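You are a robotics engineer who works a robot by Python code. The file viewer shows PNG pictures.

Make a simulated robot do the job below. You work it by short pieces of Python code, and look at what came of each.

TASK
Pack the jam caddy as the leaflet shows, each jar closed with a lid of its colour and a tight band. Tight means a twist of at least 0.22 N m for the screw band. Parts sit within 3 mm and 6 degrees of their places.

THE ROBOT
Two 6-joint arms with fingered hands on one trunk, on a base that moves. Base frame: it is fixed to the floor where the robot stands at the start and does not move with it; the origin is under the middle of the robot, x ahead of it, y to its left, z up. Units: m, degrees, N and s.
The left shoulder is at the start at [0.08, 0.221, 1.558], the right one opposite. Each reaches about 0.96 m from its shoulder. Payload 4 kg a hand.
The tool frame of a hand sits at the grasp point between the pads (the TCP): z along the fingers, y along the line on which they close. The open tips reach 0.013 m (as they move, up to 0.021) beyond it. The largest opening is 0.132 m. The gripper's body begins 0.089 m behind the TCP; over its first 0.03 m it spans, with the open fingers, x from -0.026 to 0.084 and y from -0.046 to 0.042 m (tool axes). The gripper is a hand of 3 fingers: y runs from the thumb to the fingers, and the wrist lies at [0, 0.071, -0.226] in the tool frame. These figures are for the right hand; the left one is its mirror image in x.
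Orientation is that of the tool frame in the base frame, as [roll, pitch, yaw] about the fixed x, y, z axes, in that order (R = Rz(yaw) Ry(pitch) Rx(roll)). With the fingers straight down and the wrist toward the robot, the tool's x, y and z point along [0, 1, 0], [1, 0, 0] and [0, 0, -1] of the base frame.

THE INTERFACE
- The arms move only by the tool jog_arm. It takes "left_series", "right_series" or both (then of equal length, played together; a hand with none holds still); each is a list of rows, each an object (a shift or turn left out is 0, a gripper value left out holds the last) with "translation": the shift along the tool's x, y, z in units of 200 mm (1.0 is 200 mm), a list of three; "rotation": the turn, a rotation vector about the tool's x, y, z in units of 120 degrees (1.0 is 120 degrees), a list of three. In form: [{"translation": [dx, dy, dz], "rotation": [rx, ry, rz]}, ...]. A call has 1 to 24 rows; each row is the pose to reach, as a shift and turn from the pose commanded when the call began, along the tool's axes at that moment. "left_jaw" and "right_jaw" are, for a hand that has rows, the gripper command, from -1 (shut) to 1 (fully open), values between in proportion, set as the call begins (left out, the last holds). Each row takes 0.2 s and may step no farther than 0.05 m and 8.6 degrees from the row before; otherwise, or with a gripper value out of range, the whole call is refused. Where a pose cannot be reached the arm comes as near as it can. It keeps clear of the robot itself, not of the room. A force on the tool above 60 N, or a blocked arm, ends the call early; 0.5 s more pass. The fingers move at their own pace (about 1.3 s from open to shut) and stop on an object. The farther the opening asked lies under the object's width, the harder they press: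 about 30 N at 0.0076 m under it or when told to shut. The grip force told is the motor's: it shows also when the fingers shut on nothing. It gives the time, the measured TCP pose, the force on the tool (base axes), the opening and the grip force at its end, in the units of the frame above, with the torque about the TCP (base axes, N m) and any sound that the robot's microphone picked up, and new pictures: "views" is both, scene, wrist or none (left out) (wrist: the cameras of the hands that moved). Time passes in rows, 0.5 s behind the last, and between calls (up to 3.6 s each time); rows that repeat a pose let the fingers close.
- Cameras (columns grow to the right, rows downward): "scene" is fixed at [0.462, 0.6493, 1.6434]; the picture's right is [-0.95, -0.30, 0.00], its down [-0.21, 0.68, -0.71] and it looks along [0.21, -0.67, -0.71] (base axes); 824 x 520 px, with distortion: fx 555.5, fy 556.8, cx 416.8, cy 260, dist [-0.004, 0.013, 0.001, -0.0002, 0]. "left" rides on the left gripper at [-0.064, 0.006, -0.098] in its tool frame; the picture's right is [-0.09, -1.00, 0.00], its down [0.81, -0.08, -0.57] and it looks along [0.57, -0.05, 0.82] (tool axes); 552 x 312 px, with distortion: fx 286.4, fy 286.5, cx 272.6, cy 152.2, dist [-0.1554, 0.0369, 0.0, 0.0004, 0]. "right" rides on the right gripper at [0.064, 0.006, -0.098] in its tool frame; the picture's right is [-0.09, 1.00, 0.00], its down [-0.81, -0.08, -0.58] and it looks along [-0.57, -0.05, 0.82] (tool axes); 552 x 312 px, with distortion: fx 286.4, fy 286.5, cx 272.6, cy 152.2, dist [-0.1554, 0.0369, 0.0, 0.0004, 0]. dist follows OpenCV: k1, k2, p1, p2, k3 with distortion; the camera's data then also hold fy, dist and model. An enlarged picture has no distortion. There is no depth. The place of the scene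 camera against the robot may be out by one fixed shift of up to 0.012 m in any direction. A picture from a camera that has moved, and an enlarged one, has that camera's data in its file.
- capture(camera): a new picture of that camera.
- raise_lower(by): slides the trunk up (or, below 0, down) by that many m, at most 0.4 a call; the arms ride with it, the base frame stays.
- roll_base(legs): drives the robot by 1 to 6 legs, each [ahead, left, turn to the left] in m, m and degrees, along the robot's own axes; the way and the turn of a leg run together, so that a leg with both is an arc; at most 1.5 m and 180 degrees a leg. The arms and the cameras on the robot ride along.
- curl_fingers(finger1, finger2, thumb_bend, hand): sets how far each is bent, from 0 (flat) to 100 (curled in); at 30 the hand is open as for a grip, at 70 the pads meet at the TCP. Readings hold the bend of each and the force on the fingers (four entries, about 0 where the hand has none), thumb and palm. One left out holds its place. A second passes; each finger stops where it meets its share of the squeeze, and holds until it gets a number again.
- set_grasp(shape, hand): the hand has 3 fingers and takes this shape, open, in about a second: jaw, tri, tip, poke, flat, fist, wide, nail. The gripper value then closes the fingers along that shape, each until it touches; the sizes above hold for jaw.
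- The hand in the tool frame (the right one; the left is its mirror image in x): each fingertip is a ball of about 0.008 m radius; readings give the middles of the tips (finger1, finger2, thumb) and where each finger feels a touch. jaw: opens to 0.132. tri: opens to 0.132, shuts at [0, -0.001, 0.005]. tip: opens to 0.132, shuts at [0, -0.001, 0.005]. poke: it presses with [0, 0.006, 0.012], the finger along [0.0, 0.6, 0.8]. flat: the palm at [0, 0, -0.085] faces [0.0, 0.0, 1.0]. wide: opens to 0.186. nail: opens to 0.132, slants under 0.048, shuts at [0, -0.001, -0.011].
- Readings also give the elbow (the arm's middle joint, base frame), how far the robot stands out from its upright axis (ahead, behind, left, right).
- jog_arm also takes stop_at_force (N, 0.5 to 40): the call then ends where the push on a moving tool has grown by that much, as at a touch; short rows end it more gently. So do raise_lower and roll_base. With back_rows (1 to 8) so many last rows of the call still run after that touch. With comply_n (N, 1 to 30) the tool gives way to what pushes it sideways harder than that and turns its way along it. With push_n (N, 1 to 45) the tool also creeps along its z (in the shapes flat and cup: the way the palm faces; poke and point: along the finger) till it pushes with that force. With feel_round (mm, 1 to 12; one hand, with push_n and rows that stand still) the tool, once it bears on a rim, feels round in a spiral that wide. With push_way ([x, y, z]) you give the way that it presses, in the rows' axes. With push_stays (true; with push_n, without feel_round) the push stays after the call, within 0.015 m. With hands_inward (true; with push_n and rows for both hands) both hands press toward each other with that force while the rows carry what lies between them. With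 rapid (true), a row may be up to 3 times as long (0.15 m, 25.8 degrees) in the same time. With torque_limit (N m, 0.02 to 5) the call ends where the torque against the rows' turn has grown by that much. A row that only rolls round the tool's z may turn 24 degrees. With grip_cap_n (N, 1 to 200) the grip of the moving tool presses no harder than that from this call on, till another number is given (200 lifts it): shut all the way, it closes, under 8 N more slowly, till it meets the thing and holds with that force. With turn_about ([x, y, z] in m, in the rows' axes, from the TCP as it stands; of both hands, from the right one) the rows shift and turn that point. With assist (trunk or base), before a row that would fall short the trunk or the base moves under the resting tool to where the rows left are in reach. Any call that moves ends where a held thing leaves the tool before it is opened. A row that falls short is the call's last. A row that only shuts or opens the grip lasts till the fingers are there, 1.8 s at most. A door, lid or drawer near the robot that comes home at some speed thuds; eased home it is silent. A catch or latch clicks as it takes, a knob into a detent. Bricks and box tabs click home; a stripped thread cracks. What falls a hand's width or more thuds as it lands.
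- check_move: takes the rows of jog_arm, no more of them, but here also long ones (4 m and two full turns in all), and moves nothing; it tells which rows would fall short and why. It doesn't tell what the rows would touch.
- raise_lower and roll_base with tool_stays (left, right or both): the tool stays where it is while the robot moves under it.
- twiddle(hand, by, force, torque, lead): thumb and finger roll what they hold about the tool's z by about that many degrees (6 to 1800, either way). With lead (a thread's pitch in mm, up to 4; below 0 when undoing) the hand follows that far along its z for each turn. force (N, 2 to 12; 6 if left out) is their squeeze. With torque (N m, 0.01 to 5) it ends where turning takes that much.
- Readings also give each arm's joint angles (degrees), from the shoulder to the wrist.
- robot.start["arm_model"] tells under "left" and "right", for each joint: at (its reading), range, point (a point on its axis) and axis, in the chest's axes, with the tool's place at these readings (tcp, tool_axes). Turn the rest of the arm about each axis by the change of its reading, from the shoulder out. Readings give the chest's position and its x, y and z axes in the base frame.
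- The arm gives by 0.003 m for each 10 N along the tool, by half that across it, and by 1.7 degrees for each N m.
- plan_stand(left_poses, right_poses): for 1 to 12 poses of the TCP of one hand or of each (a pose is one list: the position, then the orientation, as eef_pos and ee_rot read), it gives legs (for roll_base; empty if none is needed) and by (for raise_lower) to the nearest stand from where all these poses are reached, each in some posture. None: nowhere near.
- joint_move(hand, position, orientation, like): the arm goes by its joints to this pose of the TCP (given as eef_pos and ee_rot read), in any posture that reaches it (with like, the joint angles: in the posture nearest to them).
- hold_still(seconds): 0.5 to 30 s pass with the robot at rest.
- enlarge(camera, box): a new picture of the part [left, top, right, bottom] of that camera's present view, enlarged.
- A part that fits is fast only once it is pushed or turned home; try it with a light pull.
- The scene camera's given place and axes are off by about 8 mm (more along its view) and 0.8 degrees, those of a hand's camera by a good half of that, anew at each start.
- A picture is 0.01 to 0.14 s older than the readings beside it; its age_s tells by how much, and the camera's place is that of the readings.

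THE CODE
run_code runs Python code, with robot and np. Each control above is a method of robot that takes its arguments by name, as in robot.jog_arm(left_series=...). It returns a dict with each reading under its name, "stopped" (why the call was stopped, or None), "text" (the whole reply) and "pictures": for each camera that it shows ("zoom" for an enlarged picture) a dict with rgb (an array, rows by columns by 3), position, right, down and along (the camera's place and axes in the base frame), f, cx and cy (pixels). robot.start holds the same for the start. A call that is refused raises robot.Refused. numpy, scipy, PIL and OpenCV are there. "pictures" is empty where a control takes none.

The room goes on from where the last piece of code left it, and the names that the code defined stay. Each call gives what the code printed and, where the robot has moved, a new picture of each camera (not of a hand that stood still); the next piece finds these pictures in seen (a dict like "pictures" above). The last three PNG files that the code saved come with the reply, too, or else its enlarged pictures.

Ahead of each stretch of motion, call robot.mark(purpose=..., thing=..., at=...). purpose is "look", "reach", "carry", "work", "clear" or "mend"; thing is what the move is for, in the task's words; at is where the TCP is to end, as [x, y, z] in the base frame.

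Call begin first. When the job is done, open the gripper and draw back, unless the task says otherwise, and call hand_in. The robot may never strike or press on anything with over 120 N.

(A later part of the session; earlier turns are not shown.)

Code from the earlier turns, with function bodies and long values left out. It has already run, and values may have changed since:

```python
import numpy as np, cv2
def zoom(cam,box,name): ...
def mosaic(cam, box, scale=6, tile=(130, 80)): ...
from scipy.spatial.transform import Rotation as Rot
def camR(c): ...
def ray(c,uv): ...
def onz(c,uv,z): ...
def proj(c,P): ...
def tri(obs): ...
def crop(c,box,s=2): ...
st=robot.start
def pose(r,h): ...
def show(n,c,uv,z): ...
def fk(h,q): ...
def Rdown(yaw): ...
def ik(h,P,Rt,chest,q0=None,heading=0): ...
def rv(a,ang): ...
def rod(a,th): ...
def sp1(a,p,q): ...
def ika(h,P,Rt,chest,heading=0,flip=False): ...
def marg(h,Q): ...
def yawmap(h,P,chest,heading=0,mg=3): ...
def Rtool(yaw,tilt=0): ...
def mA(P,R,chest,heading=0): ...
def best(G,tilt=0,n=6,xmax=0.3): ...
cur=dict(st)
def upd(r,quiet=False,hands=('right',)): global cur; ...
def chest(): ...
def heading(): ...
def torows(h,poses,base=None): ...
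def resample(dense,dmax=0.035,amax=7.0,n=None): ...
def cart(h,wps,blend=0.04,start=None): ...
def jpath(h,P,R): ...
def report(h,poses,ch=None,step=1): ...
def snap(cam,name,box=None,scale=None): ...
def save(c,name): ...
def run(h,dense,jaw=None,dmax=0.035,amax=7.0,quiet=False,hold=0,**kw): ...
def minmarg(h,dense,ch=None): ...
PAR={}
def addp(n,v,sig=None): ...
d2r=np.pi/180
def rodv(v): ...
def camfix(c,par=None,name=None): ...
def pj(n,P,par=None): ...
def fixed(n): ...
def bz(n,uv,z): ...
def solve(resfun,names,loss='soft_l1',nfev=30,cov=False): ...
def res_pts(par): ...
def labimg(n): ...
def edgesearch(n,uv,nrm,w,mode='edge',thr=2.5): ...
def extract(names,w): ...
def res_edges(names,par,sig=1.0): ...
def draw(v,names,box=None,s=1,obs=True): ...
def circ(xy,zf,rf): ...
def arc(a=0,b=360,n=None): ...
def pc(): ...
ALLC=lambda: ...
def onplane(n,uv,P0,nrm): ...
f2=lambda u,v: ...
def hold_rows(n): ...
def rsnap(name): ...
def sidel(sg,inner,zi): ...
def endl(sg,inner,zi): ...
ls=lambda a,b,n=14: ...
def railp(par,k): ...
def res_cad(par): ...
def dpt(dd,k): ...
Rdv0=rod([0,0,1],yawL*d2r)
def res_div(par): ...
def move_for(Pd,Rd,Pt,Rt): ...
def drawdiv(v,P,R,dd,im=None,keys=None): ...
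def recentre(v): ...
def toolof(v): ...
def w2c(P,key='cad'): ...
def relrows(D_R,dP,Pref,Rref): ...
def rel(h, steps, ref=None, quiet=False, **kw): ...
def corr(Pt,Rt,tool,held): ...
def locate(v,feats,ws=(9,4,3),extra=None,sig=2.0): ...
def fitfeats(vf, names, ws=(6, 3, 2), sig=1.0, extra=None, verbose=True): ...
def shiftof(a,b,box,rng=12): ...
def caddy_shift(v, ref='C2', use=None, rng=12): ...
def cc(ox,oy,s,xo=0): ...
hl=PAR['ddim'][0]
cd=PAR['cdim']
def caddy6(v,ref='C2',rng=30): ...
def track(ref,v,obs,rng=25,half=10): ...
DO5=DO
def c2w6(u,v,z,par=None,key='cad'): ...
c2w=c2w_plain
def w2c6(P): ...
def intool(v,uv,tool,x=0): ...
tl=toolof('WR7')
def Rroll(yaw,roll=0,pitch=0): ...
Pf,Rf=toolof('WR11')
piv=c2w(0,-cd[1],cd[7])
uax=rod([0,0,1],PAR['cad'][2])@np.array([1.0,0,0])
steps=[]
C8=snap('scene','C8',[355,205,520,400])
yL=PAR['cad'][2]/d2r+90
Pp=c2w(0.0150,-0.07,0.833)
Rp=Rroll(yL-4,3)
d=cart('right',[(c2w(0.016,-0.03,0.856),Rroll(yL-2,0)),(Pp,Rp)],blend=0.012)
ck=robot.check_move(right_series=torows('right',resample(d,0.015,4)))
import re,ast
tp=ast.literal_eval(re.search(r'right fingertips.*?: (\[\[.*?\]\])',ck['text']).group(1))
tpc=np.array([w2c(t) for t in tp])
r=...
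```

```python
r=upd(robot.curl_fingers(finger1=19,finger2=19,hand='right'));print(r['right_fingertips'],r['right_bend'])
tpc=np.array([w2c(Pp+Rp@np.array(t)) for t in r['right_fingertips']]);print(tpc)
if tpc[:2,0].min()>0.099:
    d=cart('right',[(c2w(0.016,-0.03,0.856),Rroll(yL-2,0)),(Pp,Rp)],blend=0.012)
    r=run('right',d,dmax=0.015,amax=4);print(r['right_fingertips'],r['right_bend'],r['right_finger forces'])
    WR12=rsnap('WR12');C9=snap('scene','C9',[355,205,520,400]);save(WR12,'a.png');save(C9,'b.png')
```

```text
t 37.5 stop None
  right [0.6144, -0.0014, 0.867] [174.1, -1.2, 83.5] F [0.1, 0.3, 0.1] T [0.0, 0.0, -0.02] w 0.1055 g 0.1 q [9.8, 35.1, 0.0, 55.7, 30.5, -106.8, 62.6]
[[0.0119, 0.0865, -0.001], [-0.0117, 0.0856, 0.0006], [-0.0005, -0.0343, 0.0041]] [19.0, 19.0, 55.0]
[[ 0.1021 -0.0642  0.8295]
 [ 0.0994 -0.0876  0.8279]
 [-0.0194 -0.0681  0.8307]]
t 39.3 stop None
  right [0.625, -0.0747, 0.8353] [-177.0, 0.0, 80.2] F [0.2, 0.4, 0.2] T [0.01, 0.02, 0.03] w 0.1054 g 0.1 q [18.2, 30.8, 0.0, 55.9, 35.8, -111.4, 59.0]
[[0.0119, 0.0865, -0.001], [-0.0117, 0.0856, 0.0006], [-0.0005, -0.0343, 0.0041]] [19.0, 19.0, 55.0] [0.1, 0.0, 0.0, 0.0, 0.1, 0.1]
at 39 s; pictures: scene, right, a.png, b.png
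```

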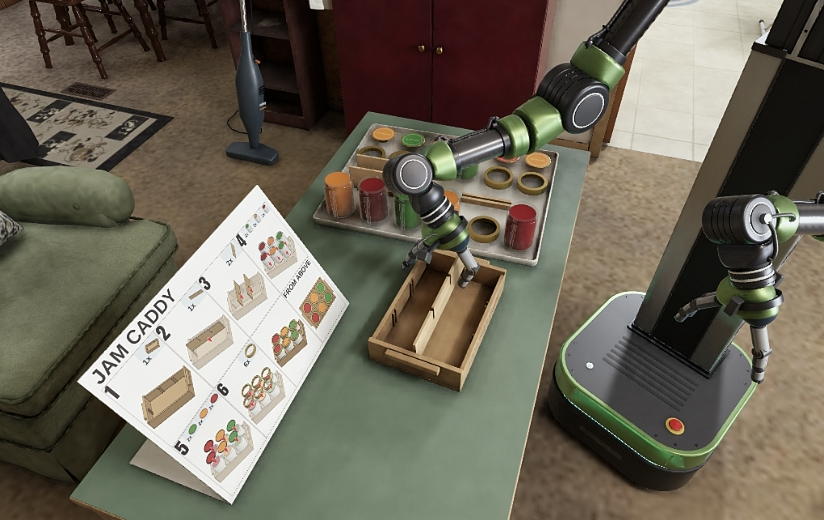

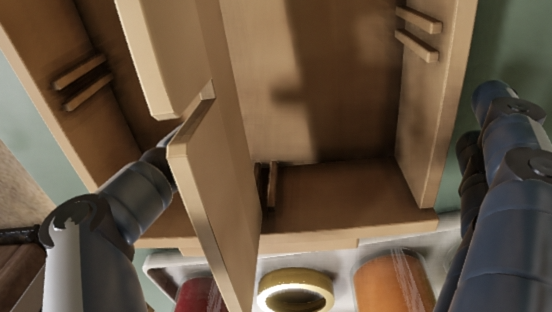

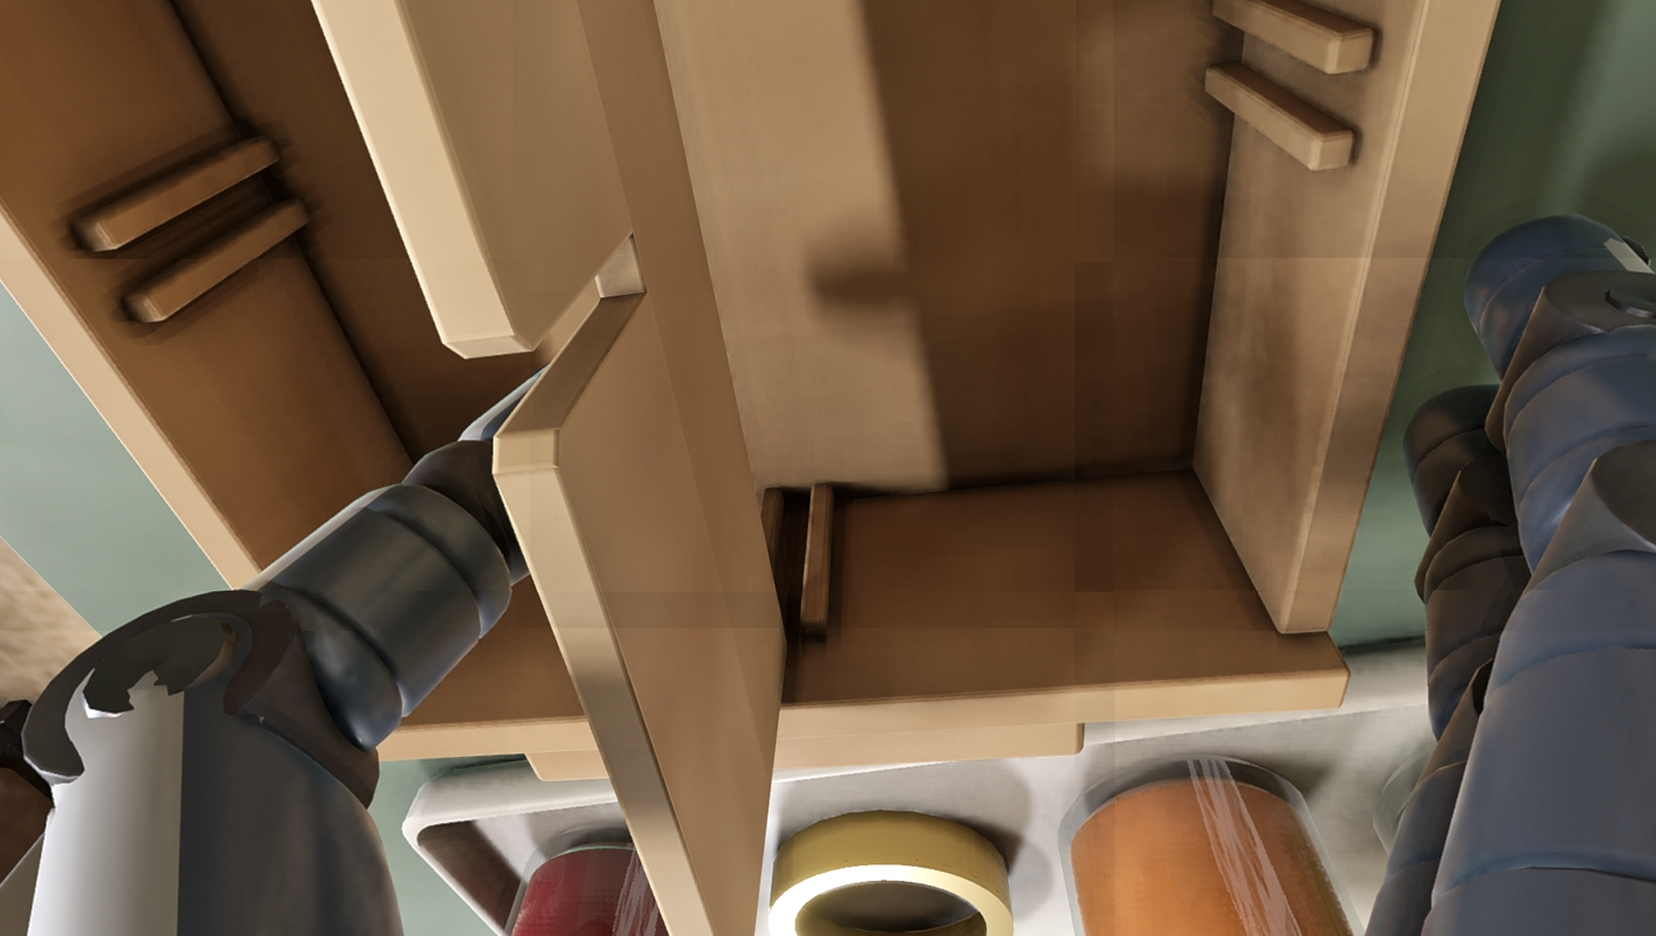

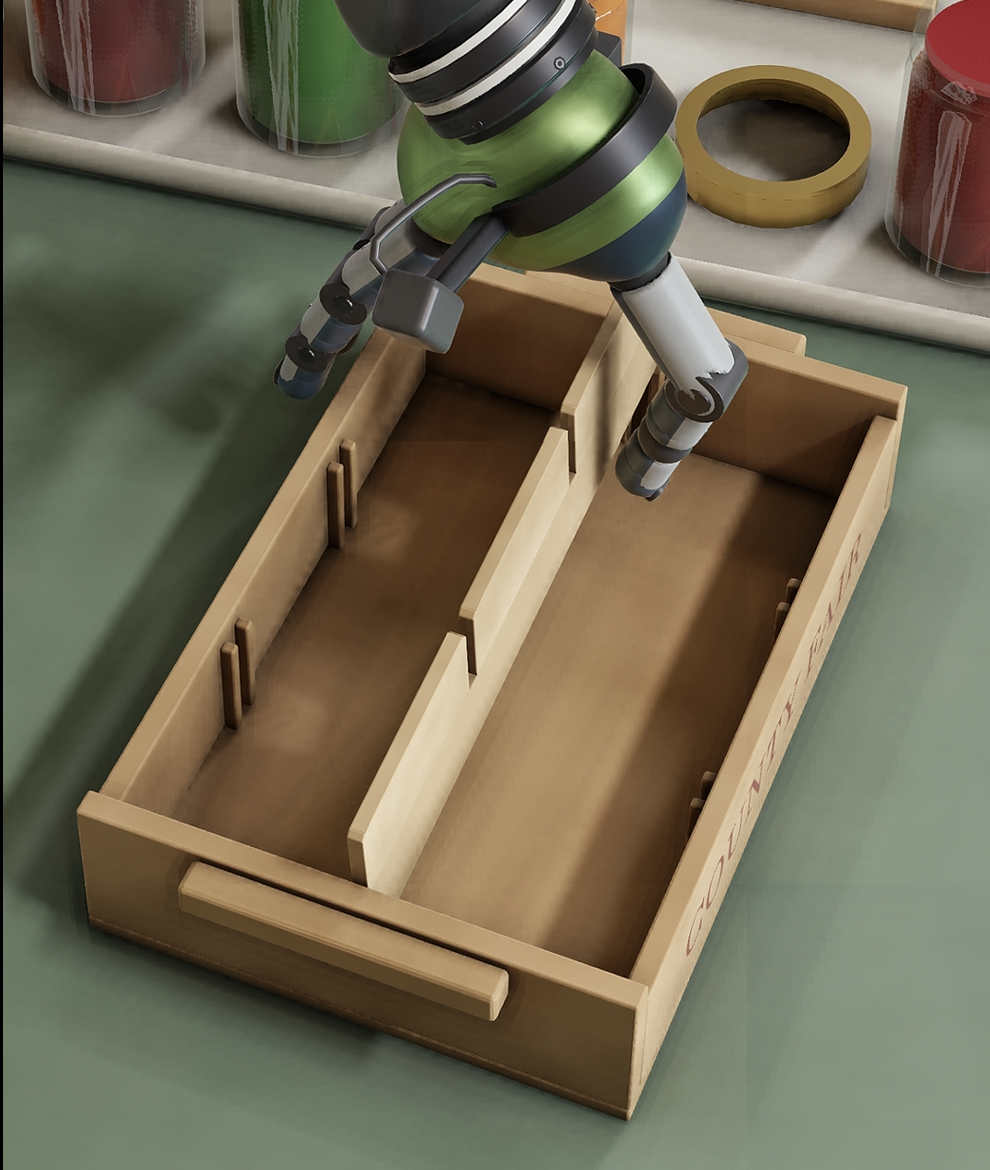

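```python
F12={'sFo':ls(-.115,-.03),'sFi':ls(-.115,-.03),'sNo':ls(-.09,-.06,6),'sNi':ls(-.09,-.05,6),'eBi':ls(0.005,.08),'eBo':ls(.056,.083,6),'b0o':arc(20,160,10),'b0i':arc(20,160,10)}
Pg,Rg=locate('WR12',F12,ws=(10,5,3))
print([w2c(Pg+Rg@np.array(t))*1000 for t in cur['right_fingertips']])
for uv in [(786,642),(802,637),(826,636)]: print(w2c(bz('WR12',uv,0.8285))*1000)
r=upd(robot.curl_fingers(finger1=25.5,finger2=24,thumb_bend=58,hand='right'));print(r['right_fingertips'],r['right_bend'],r['right_finger forces'])
print([w2c(Pg+Rg@np.array(t))*1000 for t in cur['right_fingertips']])
def look(cam,box,name=None):
    p=robot.enlarge(camera=cam,box=box)['pictures']['zoom']
    if name: save(p,name)
    return p
p=look('right',[230,180,322,232],'a.png')
```

```text
WR12 corr [0.06 0.21 0.58] prior [0.34 0.33 0.03] n 78 med 0.69
[array([102.4521, -64.0276, 832.2888]), array([ 99.9549, -87.5158, 830.7402]), array([-18.996 , -68.6331, 833.5408])]
[   0.3362 -121.3781  828.5   ]
[   3.3532 -120.3979  828.5   ]
[   7.5704 -120.5591  828.5   ]
t 40.7 stop None
  right [0.6248, -0.0749, 0.8348] [-177.0, 0.0, 80.2] F [0.7, -0.2, -0.2] T [-0.02, 0.03, -0.02] w 0.0959 g 0.4 q [18.2, 30.7, 0.0, 55.8, 35.7, -111.3, 59.0]
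[[0.0121, 0.0796, 0.0032], [-0.0125, 0.0792, 0.0025], [-0.0002, -0.0313, 0.0038]] [25.0, 26.0, 56.0] [0.1, 0.5, 0.0, 0.0, 0.4, 0.0]
[array([ 95.3686, -63.3714, 828.4569]), array([ 93.4259, -87.8972, 829.179 ]), array([-15.9713, -68.5272, 833.6828])]
at 41 s; pictures: scene, right, a.png
```

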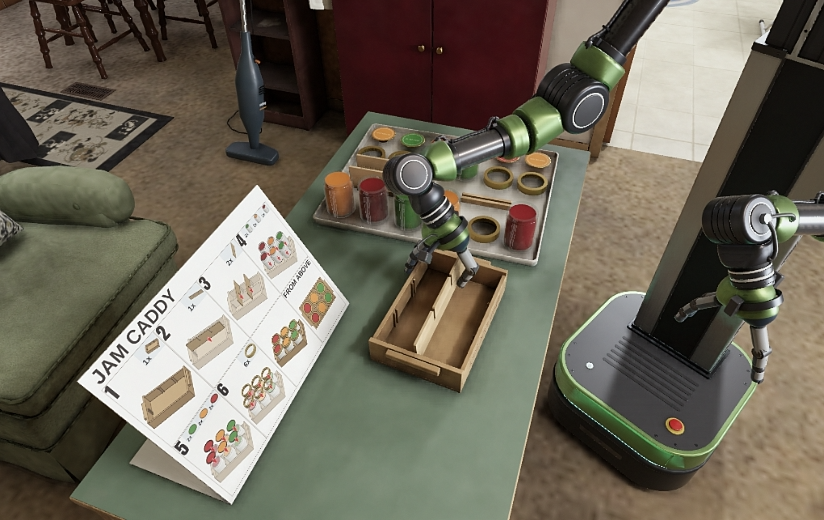

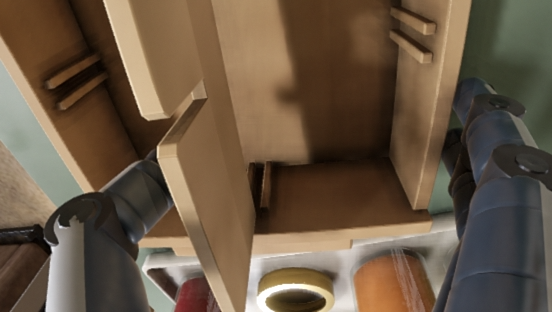

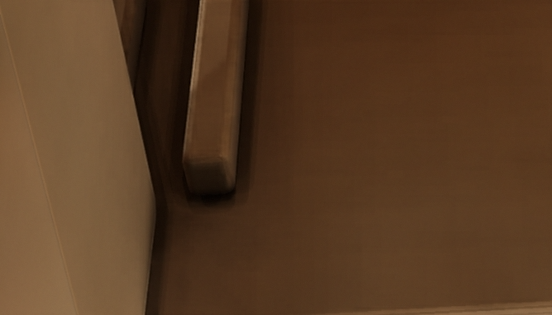

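```python
r=upd(robot.curl_fingers(thumb_bend=60,hand='right'));print(r['right_fingertips'],r['right_bend'],r['right_finger forces'],r.get('right_touch'))
p=look('right',[230,180,322,232]);save(cv2.convertScaleAbs(cv2.resize(p['rgb'],None,fx=2,fy=2,interpolation=cv2.INTER_CUBIC),alpha=2.0),'a.png')
```

```text
t 41.9 stop None
  right [0.6248, -0.0739, 0.8357] [-177.3, 0.1, 80.2] F [1.1, -0.4, 1.1] T [-0.04, -0.18, -0.06] w 0.0915 g 5.0 q [18.1, 30.7, 0.0, 56.0, 35.6, -111.3, 59.1]
[[0.012, 0.0767, 0.0031], [-0.0115, 0.078, 0.0039], [-0.0005, -0.0292, 0.0013]] [27.0, 26.0, 55.0] [2.4, 3.7, 0.0, 0.1, 4.0, 0.0] [[0.0116, 0.0694, 0.0], [-0.0126, 0.0715, -0.0011], [-0.0001, -0.0221, 0.0017]]
at 42 s; pictures: scene, right, a.png
```

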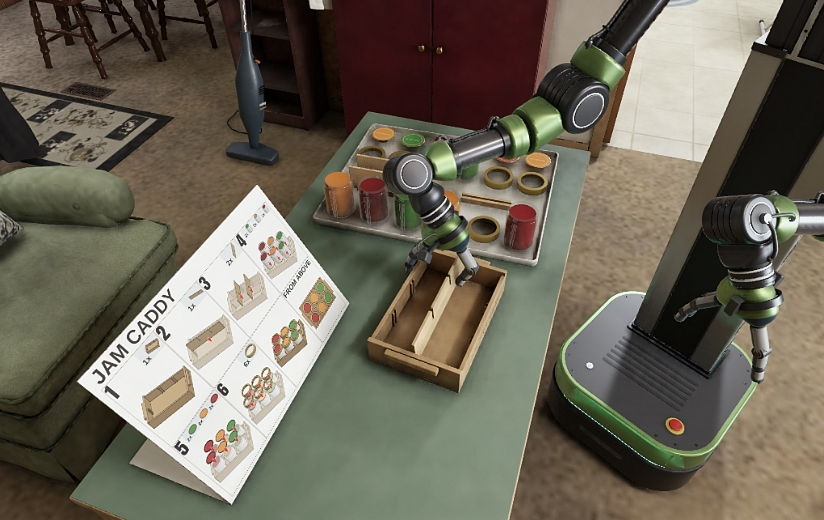

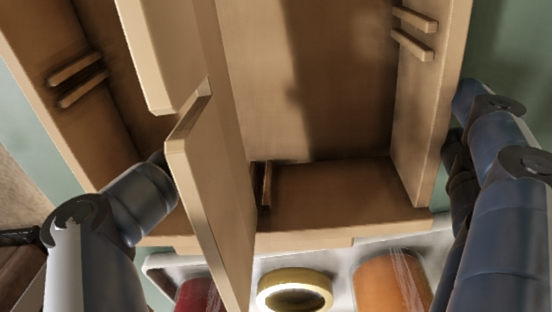

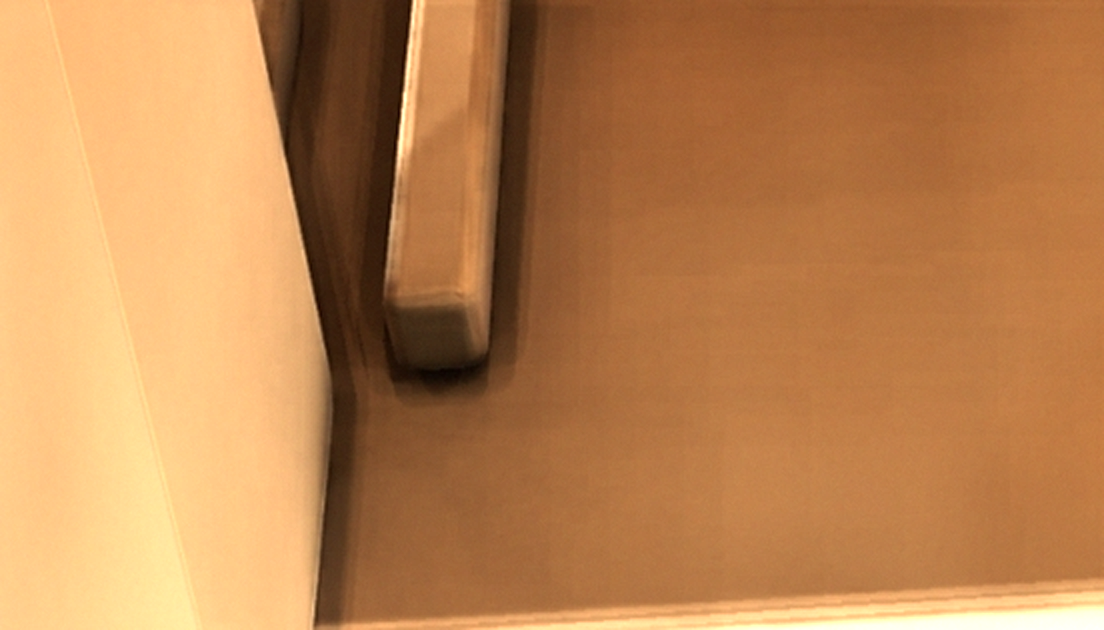

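```python
def step_thumb(b):
    r=upd(robot.curl_fingers(thumb_bend=b,hand='right'));print(r['right_fingertips'],r['right_bend'],r['right_finger forces'],r.get('right_touch'))
    p=look('right',[230,180,322,232]);save(cv2.convertScaleAbs(cv2.resize(p['rgb'],None,fx=2,fy=2,interpolation=cv2.INTER_CUBIC),alpha=2.0),'a.png')
step_thumb(63)
```

```text
t 42.8 stop None
  right [0.6243, -0.0747, 0.8367] [-176.9, 0.0, 80.2] F [0.5, -0.2, 4.5] T [0.0, 0.05, -0.01] w 0.0903 g 9.6 q [18.2, 30.8, 0.0, 55.8, 35.8, -111.5, 59.1]
[[0.0124, 0.0783, 0.0029], [-0.0123, 0.0794, 0.003], [-0.0001, -0.0272, 0.0069]] [27.0, 26.0, 62.0] [4.1, 5.7, 0.0, 0.0, 9.2, 0.0] [[0.0108, 0.0714, 0.0007], [-0.0117, 0.0727, 0.0009], [-0.0004, -0.0213, 0.0068]]
at 43 s; pictures: scene, a.png
```

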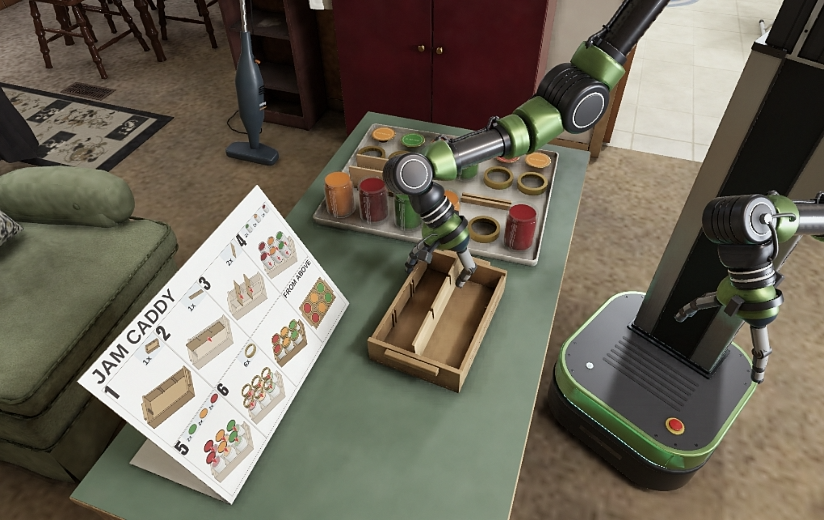

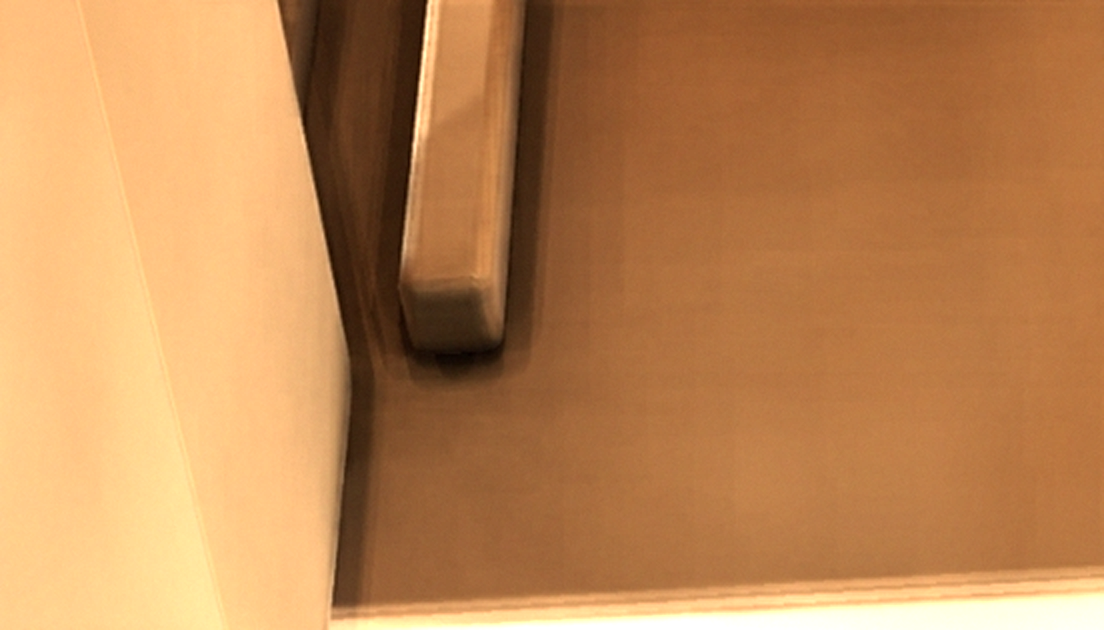

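```python
step_thumb(66.5)
```

```text
t 43.7 stop None
  right [0.623, -0.0745, 0.8356] [-176.9, 0.0, 80.2] F [-1.7, -0.1, 3.9] T [0.01, -0.03, 0.0] w 0.0878 g 12.5 q [18.1, 30.7, 0.0, 55.9, 35.8, -111.4, 59.1]
[[0.0124, 0.0783, 0.0029], [-0.0123, 0.0794, 0.003], [0.0, -0.0231, 0.0059]] [26.0, 25.0, 63.0] [5.2, 6.5, 0.0, 0.0, 13.1, 0.1] [[0.0109, 0.072, 0.0004], [-0.0118, 0.0738, 0.0006], [0.0002, -0.0184, 0.0056]]
at 44 s; pictures: scene, a.png
```

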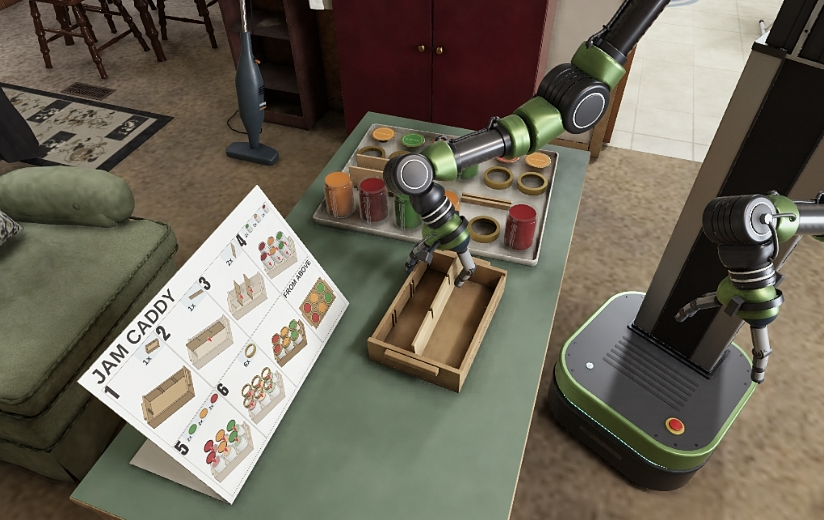

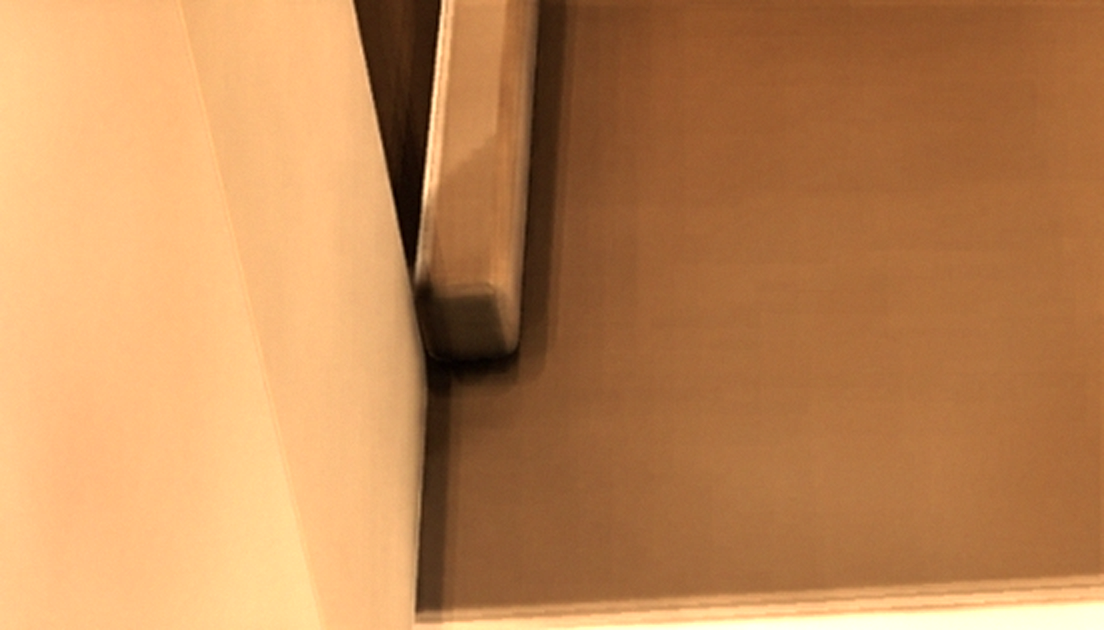

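```python
r=upd(robot.curl_fingers(finger1=21,finger2=20,thumb_bend=54,hand='right'));print(r['right_fingertips'],r['right_finger forces'])
C10=snap('scene','C10',[355,205,520,400]);caddy_shift('C10',rng=20)
WR13=rsnap('WR13');Ph,Rh=locate('WR13',F12,ws=(10,5,3))
save(WR13,'a.png');save(C10,'b.png')
p=look('right',[230,180,322,232]);save(cv2.convertScaleAbs(cv2.resize(p['rgb'],None,fx=2,fy=2,interpolation=cv2.INTER_CUBIC),alpha=2.0),'c.png')
```

```text
t 44.9 stop None
  right [0.625, -0.0745, 0.8346] [-176.9, 0.0, 80.1] F [0.8, 0.7, 0.3] T [0.03, 0.0, 0.04] w 0.1061 g 0.0 q [18.2, 30.8, 0.0, 55.7, 35.8, -111.3, 59.0]
[[0.012, 0.0835, -0.0005], [-0.012, 0.0851, 0.0002], [0.0008, -0.0356, 0.0036]] [0.0, 0.0, 0.0, 0.1, 0.1, 0.0]
caddy 6 [-0.2255  0.3727 -0.3734] 0.12
WR13 corr [-0.46  0.38  0.42] prior [ 0.22  0.45 -0.03] n 78 med 0.53
at 45 s; pictures: scene, right, a.png, b.png, c.png
```

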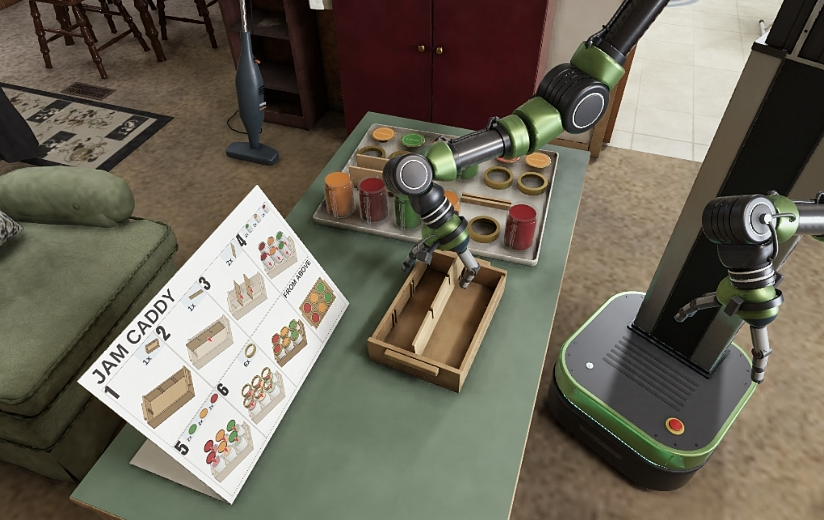

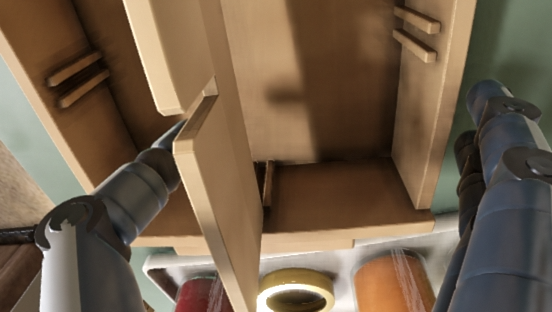

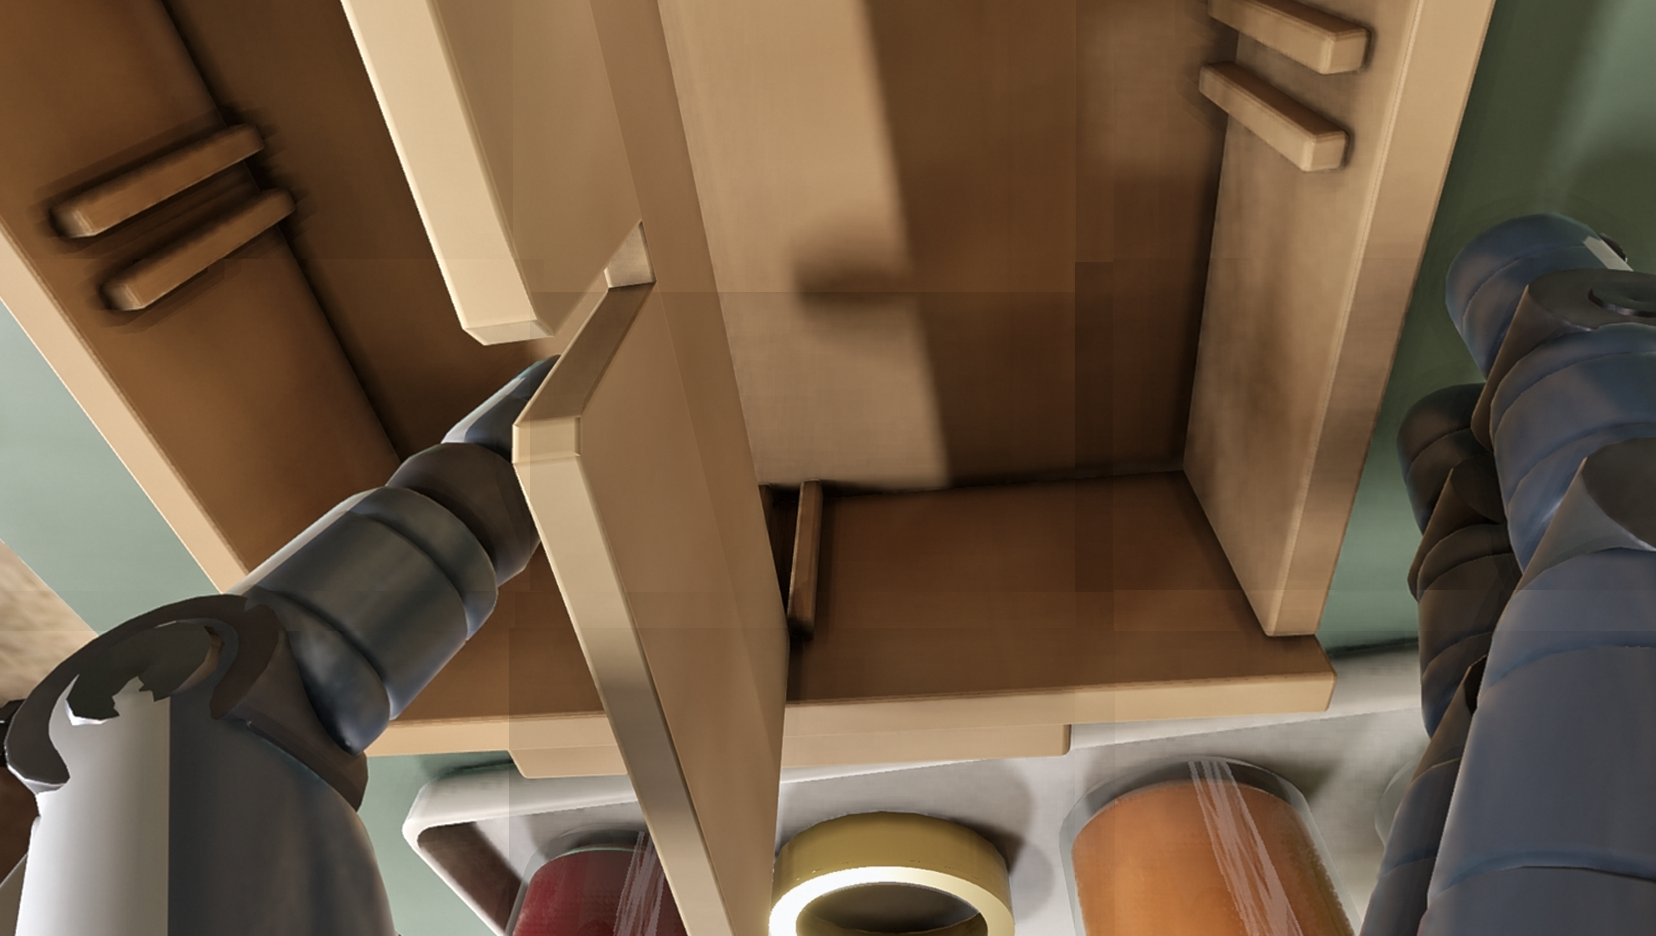

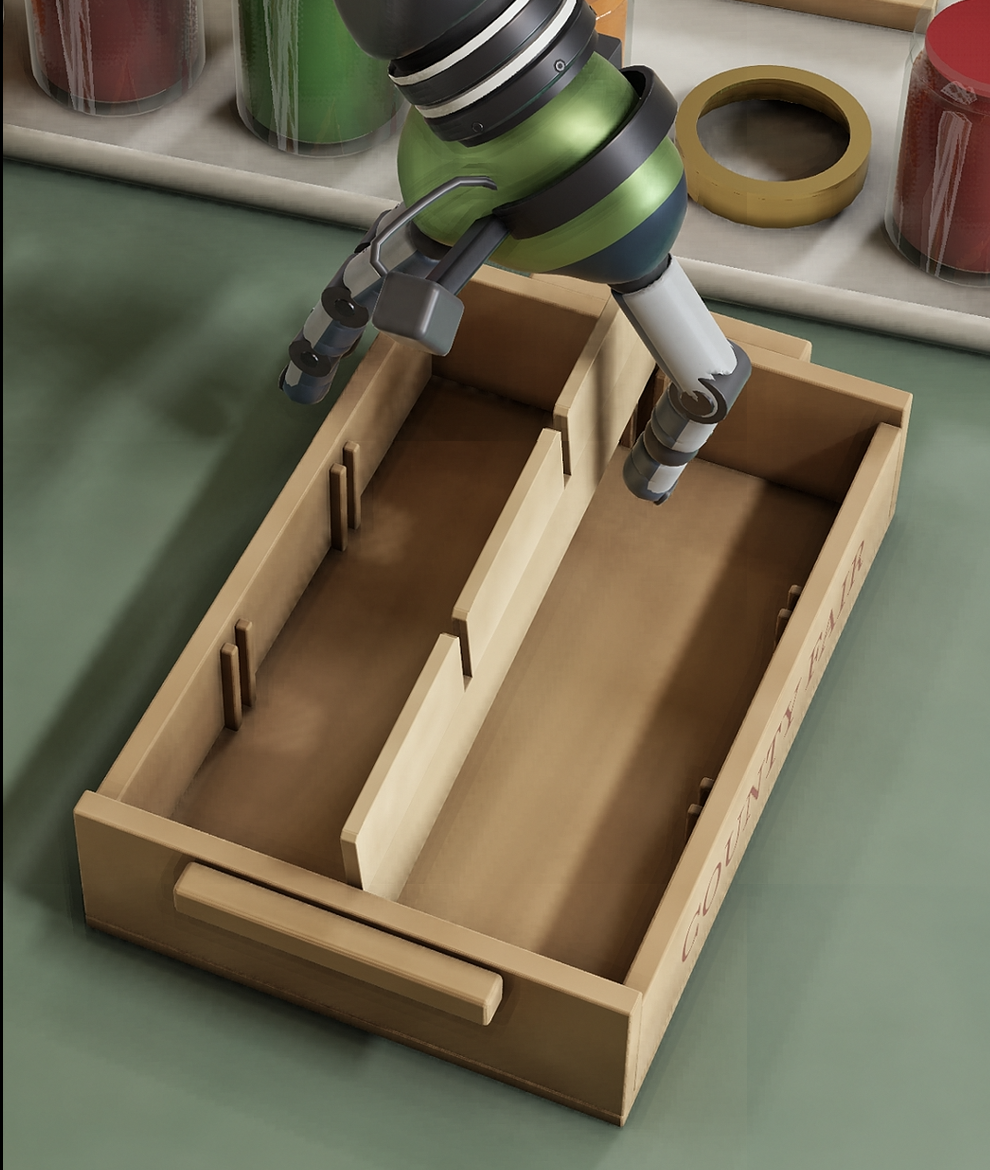

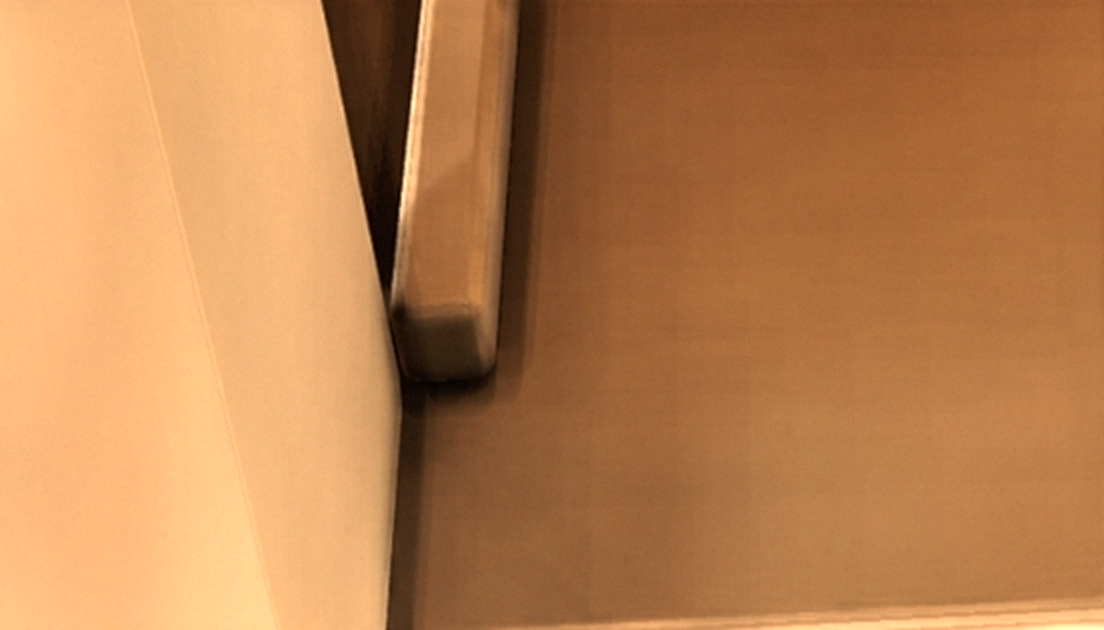

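```python
DO={'C10':track('C5','C10',DO5['C5'],half=12),
'WR13':{('intop',-1,1):(463,328),('intop',-1,-1):(533,320),('inch',-1,1):(484,345),('inch',-1,-1):(553,336),('outch',-1,1):(514,426),('outch',-1,-1):(580,416),('outtop',-1,1):(513,463),('outtop',-1,-1):(580,455),('outbot',-1,1):(608,289),('outbot',-1,-1):(654,282),('inbot',-1,-1):(641,222),('endbot',-1,-1):(789,641)}}
OB=fitfeats({'WR13':F12},['v_WR13','dv'],ws=(4,3),sig=2.0,extra=res_div)
print(np.round(res_div(PAR),1))
Rd=Rdv0@rodv(PAR['dv'][3:]);Pd=PAR['dv'][:3].copy();print(Pd,PAR['dv'][3:]/d2r)
for sa in(1,-1): print(sa,w2c(Pd+Rd@np.array([sa*hl,0,-0.061]))*1000,w2c(Pd+Rd@np.array([sa*hl,0,0]))*1000)
yL=PAR['cad'][2]/d2r+90
G=Pd+Rd@np.array([-0.066,0,-0.011]);Rg_=Rroll(yL,-2.5,4);print(G,w2c(G))
for dz in (0.02,0.03,0.04): print(dz,ika('right',G,Rg_,chest()+[0,0,dz],heading())[0],ika('right',G-[0,0,0.035],Rroll(yL,-5,-1.5),chest()+[0,0,dz],heading())[0])
```

```text
fit n 142 med 0.75 {'dv': [0.08, 0.17, 0.2, 3.08, 1.82, 1.26]}
[ 0.2  0.3 -0.3  1.   0.4 -0.1  0.1 -0.1 -0.  -0.5 -0.1 -0.6  0.1 -0.4 -0.1 -0.2  0.2 -1.4 -0.1  0.2  0.3 -1.   0.4 -0.6 -0.1 -0.5 -0.1 -0.3  0.  -0.4 -0.
 -0.3  0.5  0.1  0.7  0.1  0.3 -0.9 -0.4  1.3  0.6  0.1  0.2 -0.6  0.8 -0.3 -1.3  0.1 -0.2 -1.3 -2.5  0.8  0.2 -0.5 -2.2  0.2  0.9 -0.3  0.3  0.6 -1.3 -0.5
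 -0.5  2.6]
[0.6187 0.0011 0.8784] [ 2.2875  5.2547 -0.2721]
1 [ -0.7411 118.2735 806.6488] [  1.6561 123.8734 867.3439]
-1 [   0.5977 -122.3493  828.7964] [   2.9948 -116.7494  889.4915]
[ 0.6106 -0.0651  0.8735] [ 0.0023 -0.0632  0.8735]
0.02 [  13.7574   30.563     0.       59.5952   30.573  -113.6452   62.7185] [  14.2304   26.6073    0.       60.6371   29.9294 -106.2758   57.4814]
0.03 [  13.7564   30.8167    0.       57.4975   30.1803 -112.0539   61.7073] [  14.2293   26.962     0.       58.3795   29.6682 -104.6239   56.501 ]
0.04 [  13.7553   31.1506    0.       55.2566   29.8102 -110.4018   60.6853] [  14.2282   27.402     0.       55.9696   29.4304 -102.9098   55.5015]
at 45 s; pictures: none, as the robot has not moved
```

```python
robot.mark(purpose='mend',thing='long divider: grip near its high end',at=[float(x) for x in G])
r=upd(robot.raise_lower(by=0.03))
Gt=G-0.0005*uax
r=run('right',cart('right',[(Gt,Rg_)]),jaw=-0.6,dmax=0.006,amax=2)
print(r['right_fingertips'],r['right_finger forces'],w2c(r['right_eef_pos']))
WR14=rsnap('WR14');save(WR14,'a.png')
```

```text
t 45.9 stop None
  right [0.6232, -0.0753, 0.8644] [-176.9, 0.0, 80.1] F [0.0, -0.4, 0.2] T [0.01, -0.03, -0.03] w 0.1058 g 0.1 q [18.2, 30.7, 0.0, 55.9, 35.8, -111.3, 59.0]
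t 47.5 stop None
  right [0.611, -0.0641, 0.8748] [177.4, 4.3, 83.1] F [0.1, -0.3, -0.1] T [-0.05, 0.02, -0.02] w 0.0313 g 0.0 q [13.3, 30.3, 0.0, 59.4, 30.2, -112.8, 62.6]
[[0.0119, 0.0259, 0.0053], [-0.0116, 0.027, 0.0059], [0.0001, -0.0226, 0.0043]] [0.1, 0.0, 0.0, 0.1, 0.0, 0.0] [ 0.0025 -0.0621  0.8748]
at 48 s; pictures: scene, right, left, a.png
```

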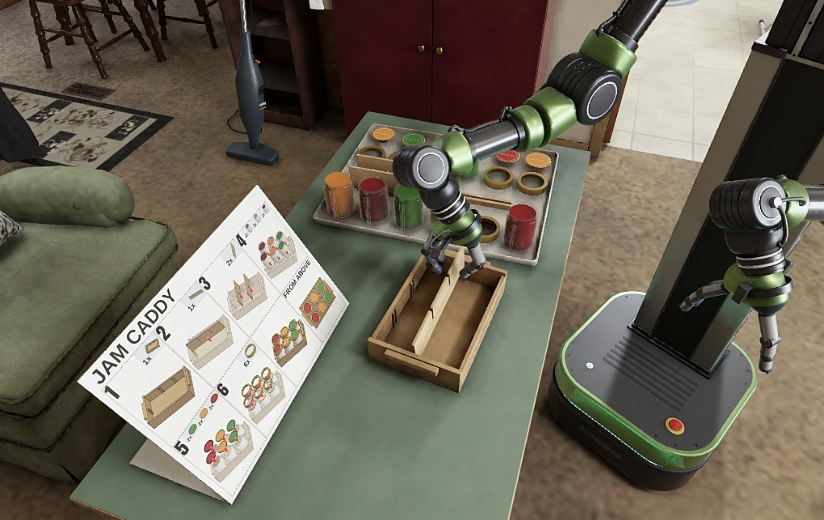

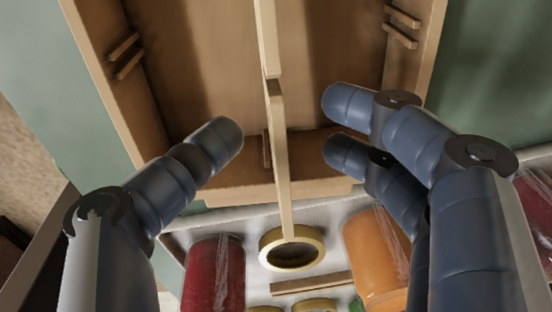

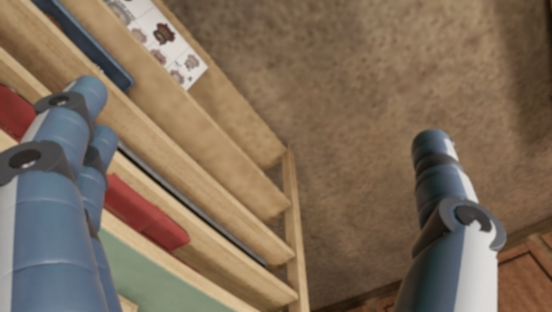

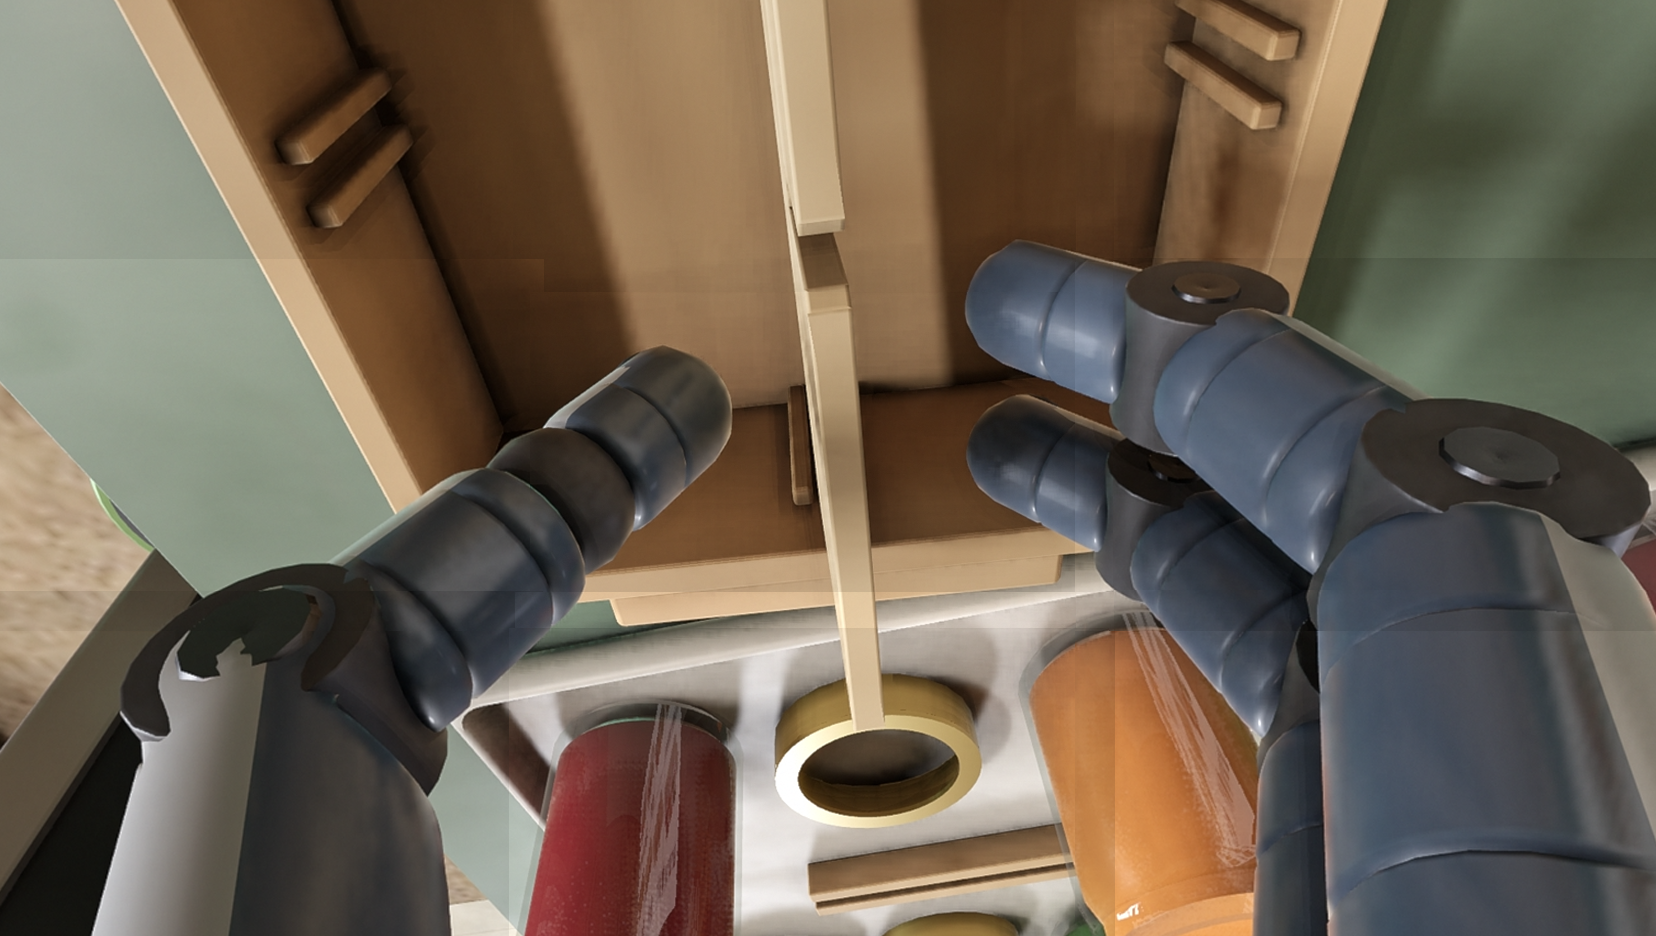

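```python
r=upd(robot.jog_arm(right_series=hold_rows(1),right_jaw=-1))
Pi,Ri=pose(cur,'right');HELD=(Ri.T@(Pd-Pi),Ri.T@Rd)
RtL=rod([0,0,1],PAR['cad'][2]+np.pi/2)
dP,D=corr(c2w(0,0,0.8066+0.061),RtL,(Pi,Ri),HELD);rvv=Rot.from_matrix(D).as_rotvec();print(dP,rvv/d2r)
robot.mark(purpose='work',thing='long divider: press it level into both slots',at=[float(x) for x in Pi+dP])
us=[0.05,0.1,0.15,0.2,0.25,0.3,0.36,0.42,0.5,0.58,0.66]
r=rel('right',[(dP*u,rodv(rvv*u)) for u in us],stop_at_force=22)
WR15=rsnap('WR15');C11=snap('scene','C11',[355,205,520,400]);save(WR15,'a.png');save(C11,'b.png')
```

```text
t 50.2 stop None
  right [0.6106, -0.0632, 0.8746] [177.2, 4.1, 83.1] F [0.1, 0.2, -1.1] T [-0.02, -0.03, 0.03] w 0.0012 g 30.1 q [13.4, 30.4, 0.0, 59.2, 30.1, -112.7, 62.5]
[-0.0026 -0.0026 -0.0168] [ 4.9546 -2.8804 -0.2138]
t 53.0 stop None
  right [0.6094, -0.0662, 0.8643] [176.1, 0.6, 82.8] F [-1.0, 0.7, 0.8] T [0.0, 0.02, 0.01] w 0.0016 g 29.6 q [14.0, 27.3, 0.0, 62.7, 30.5, -110.1, 60.5]
at 53 s; pictures: scene, right, a.png, b.png
```

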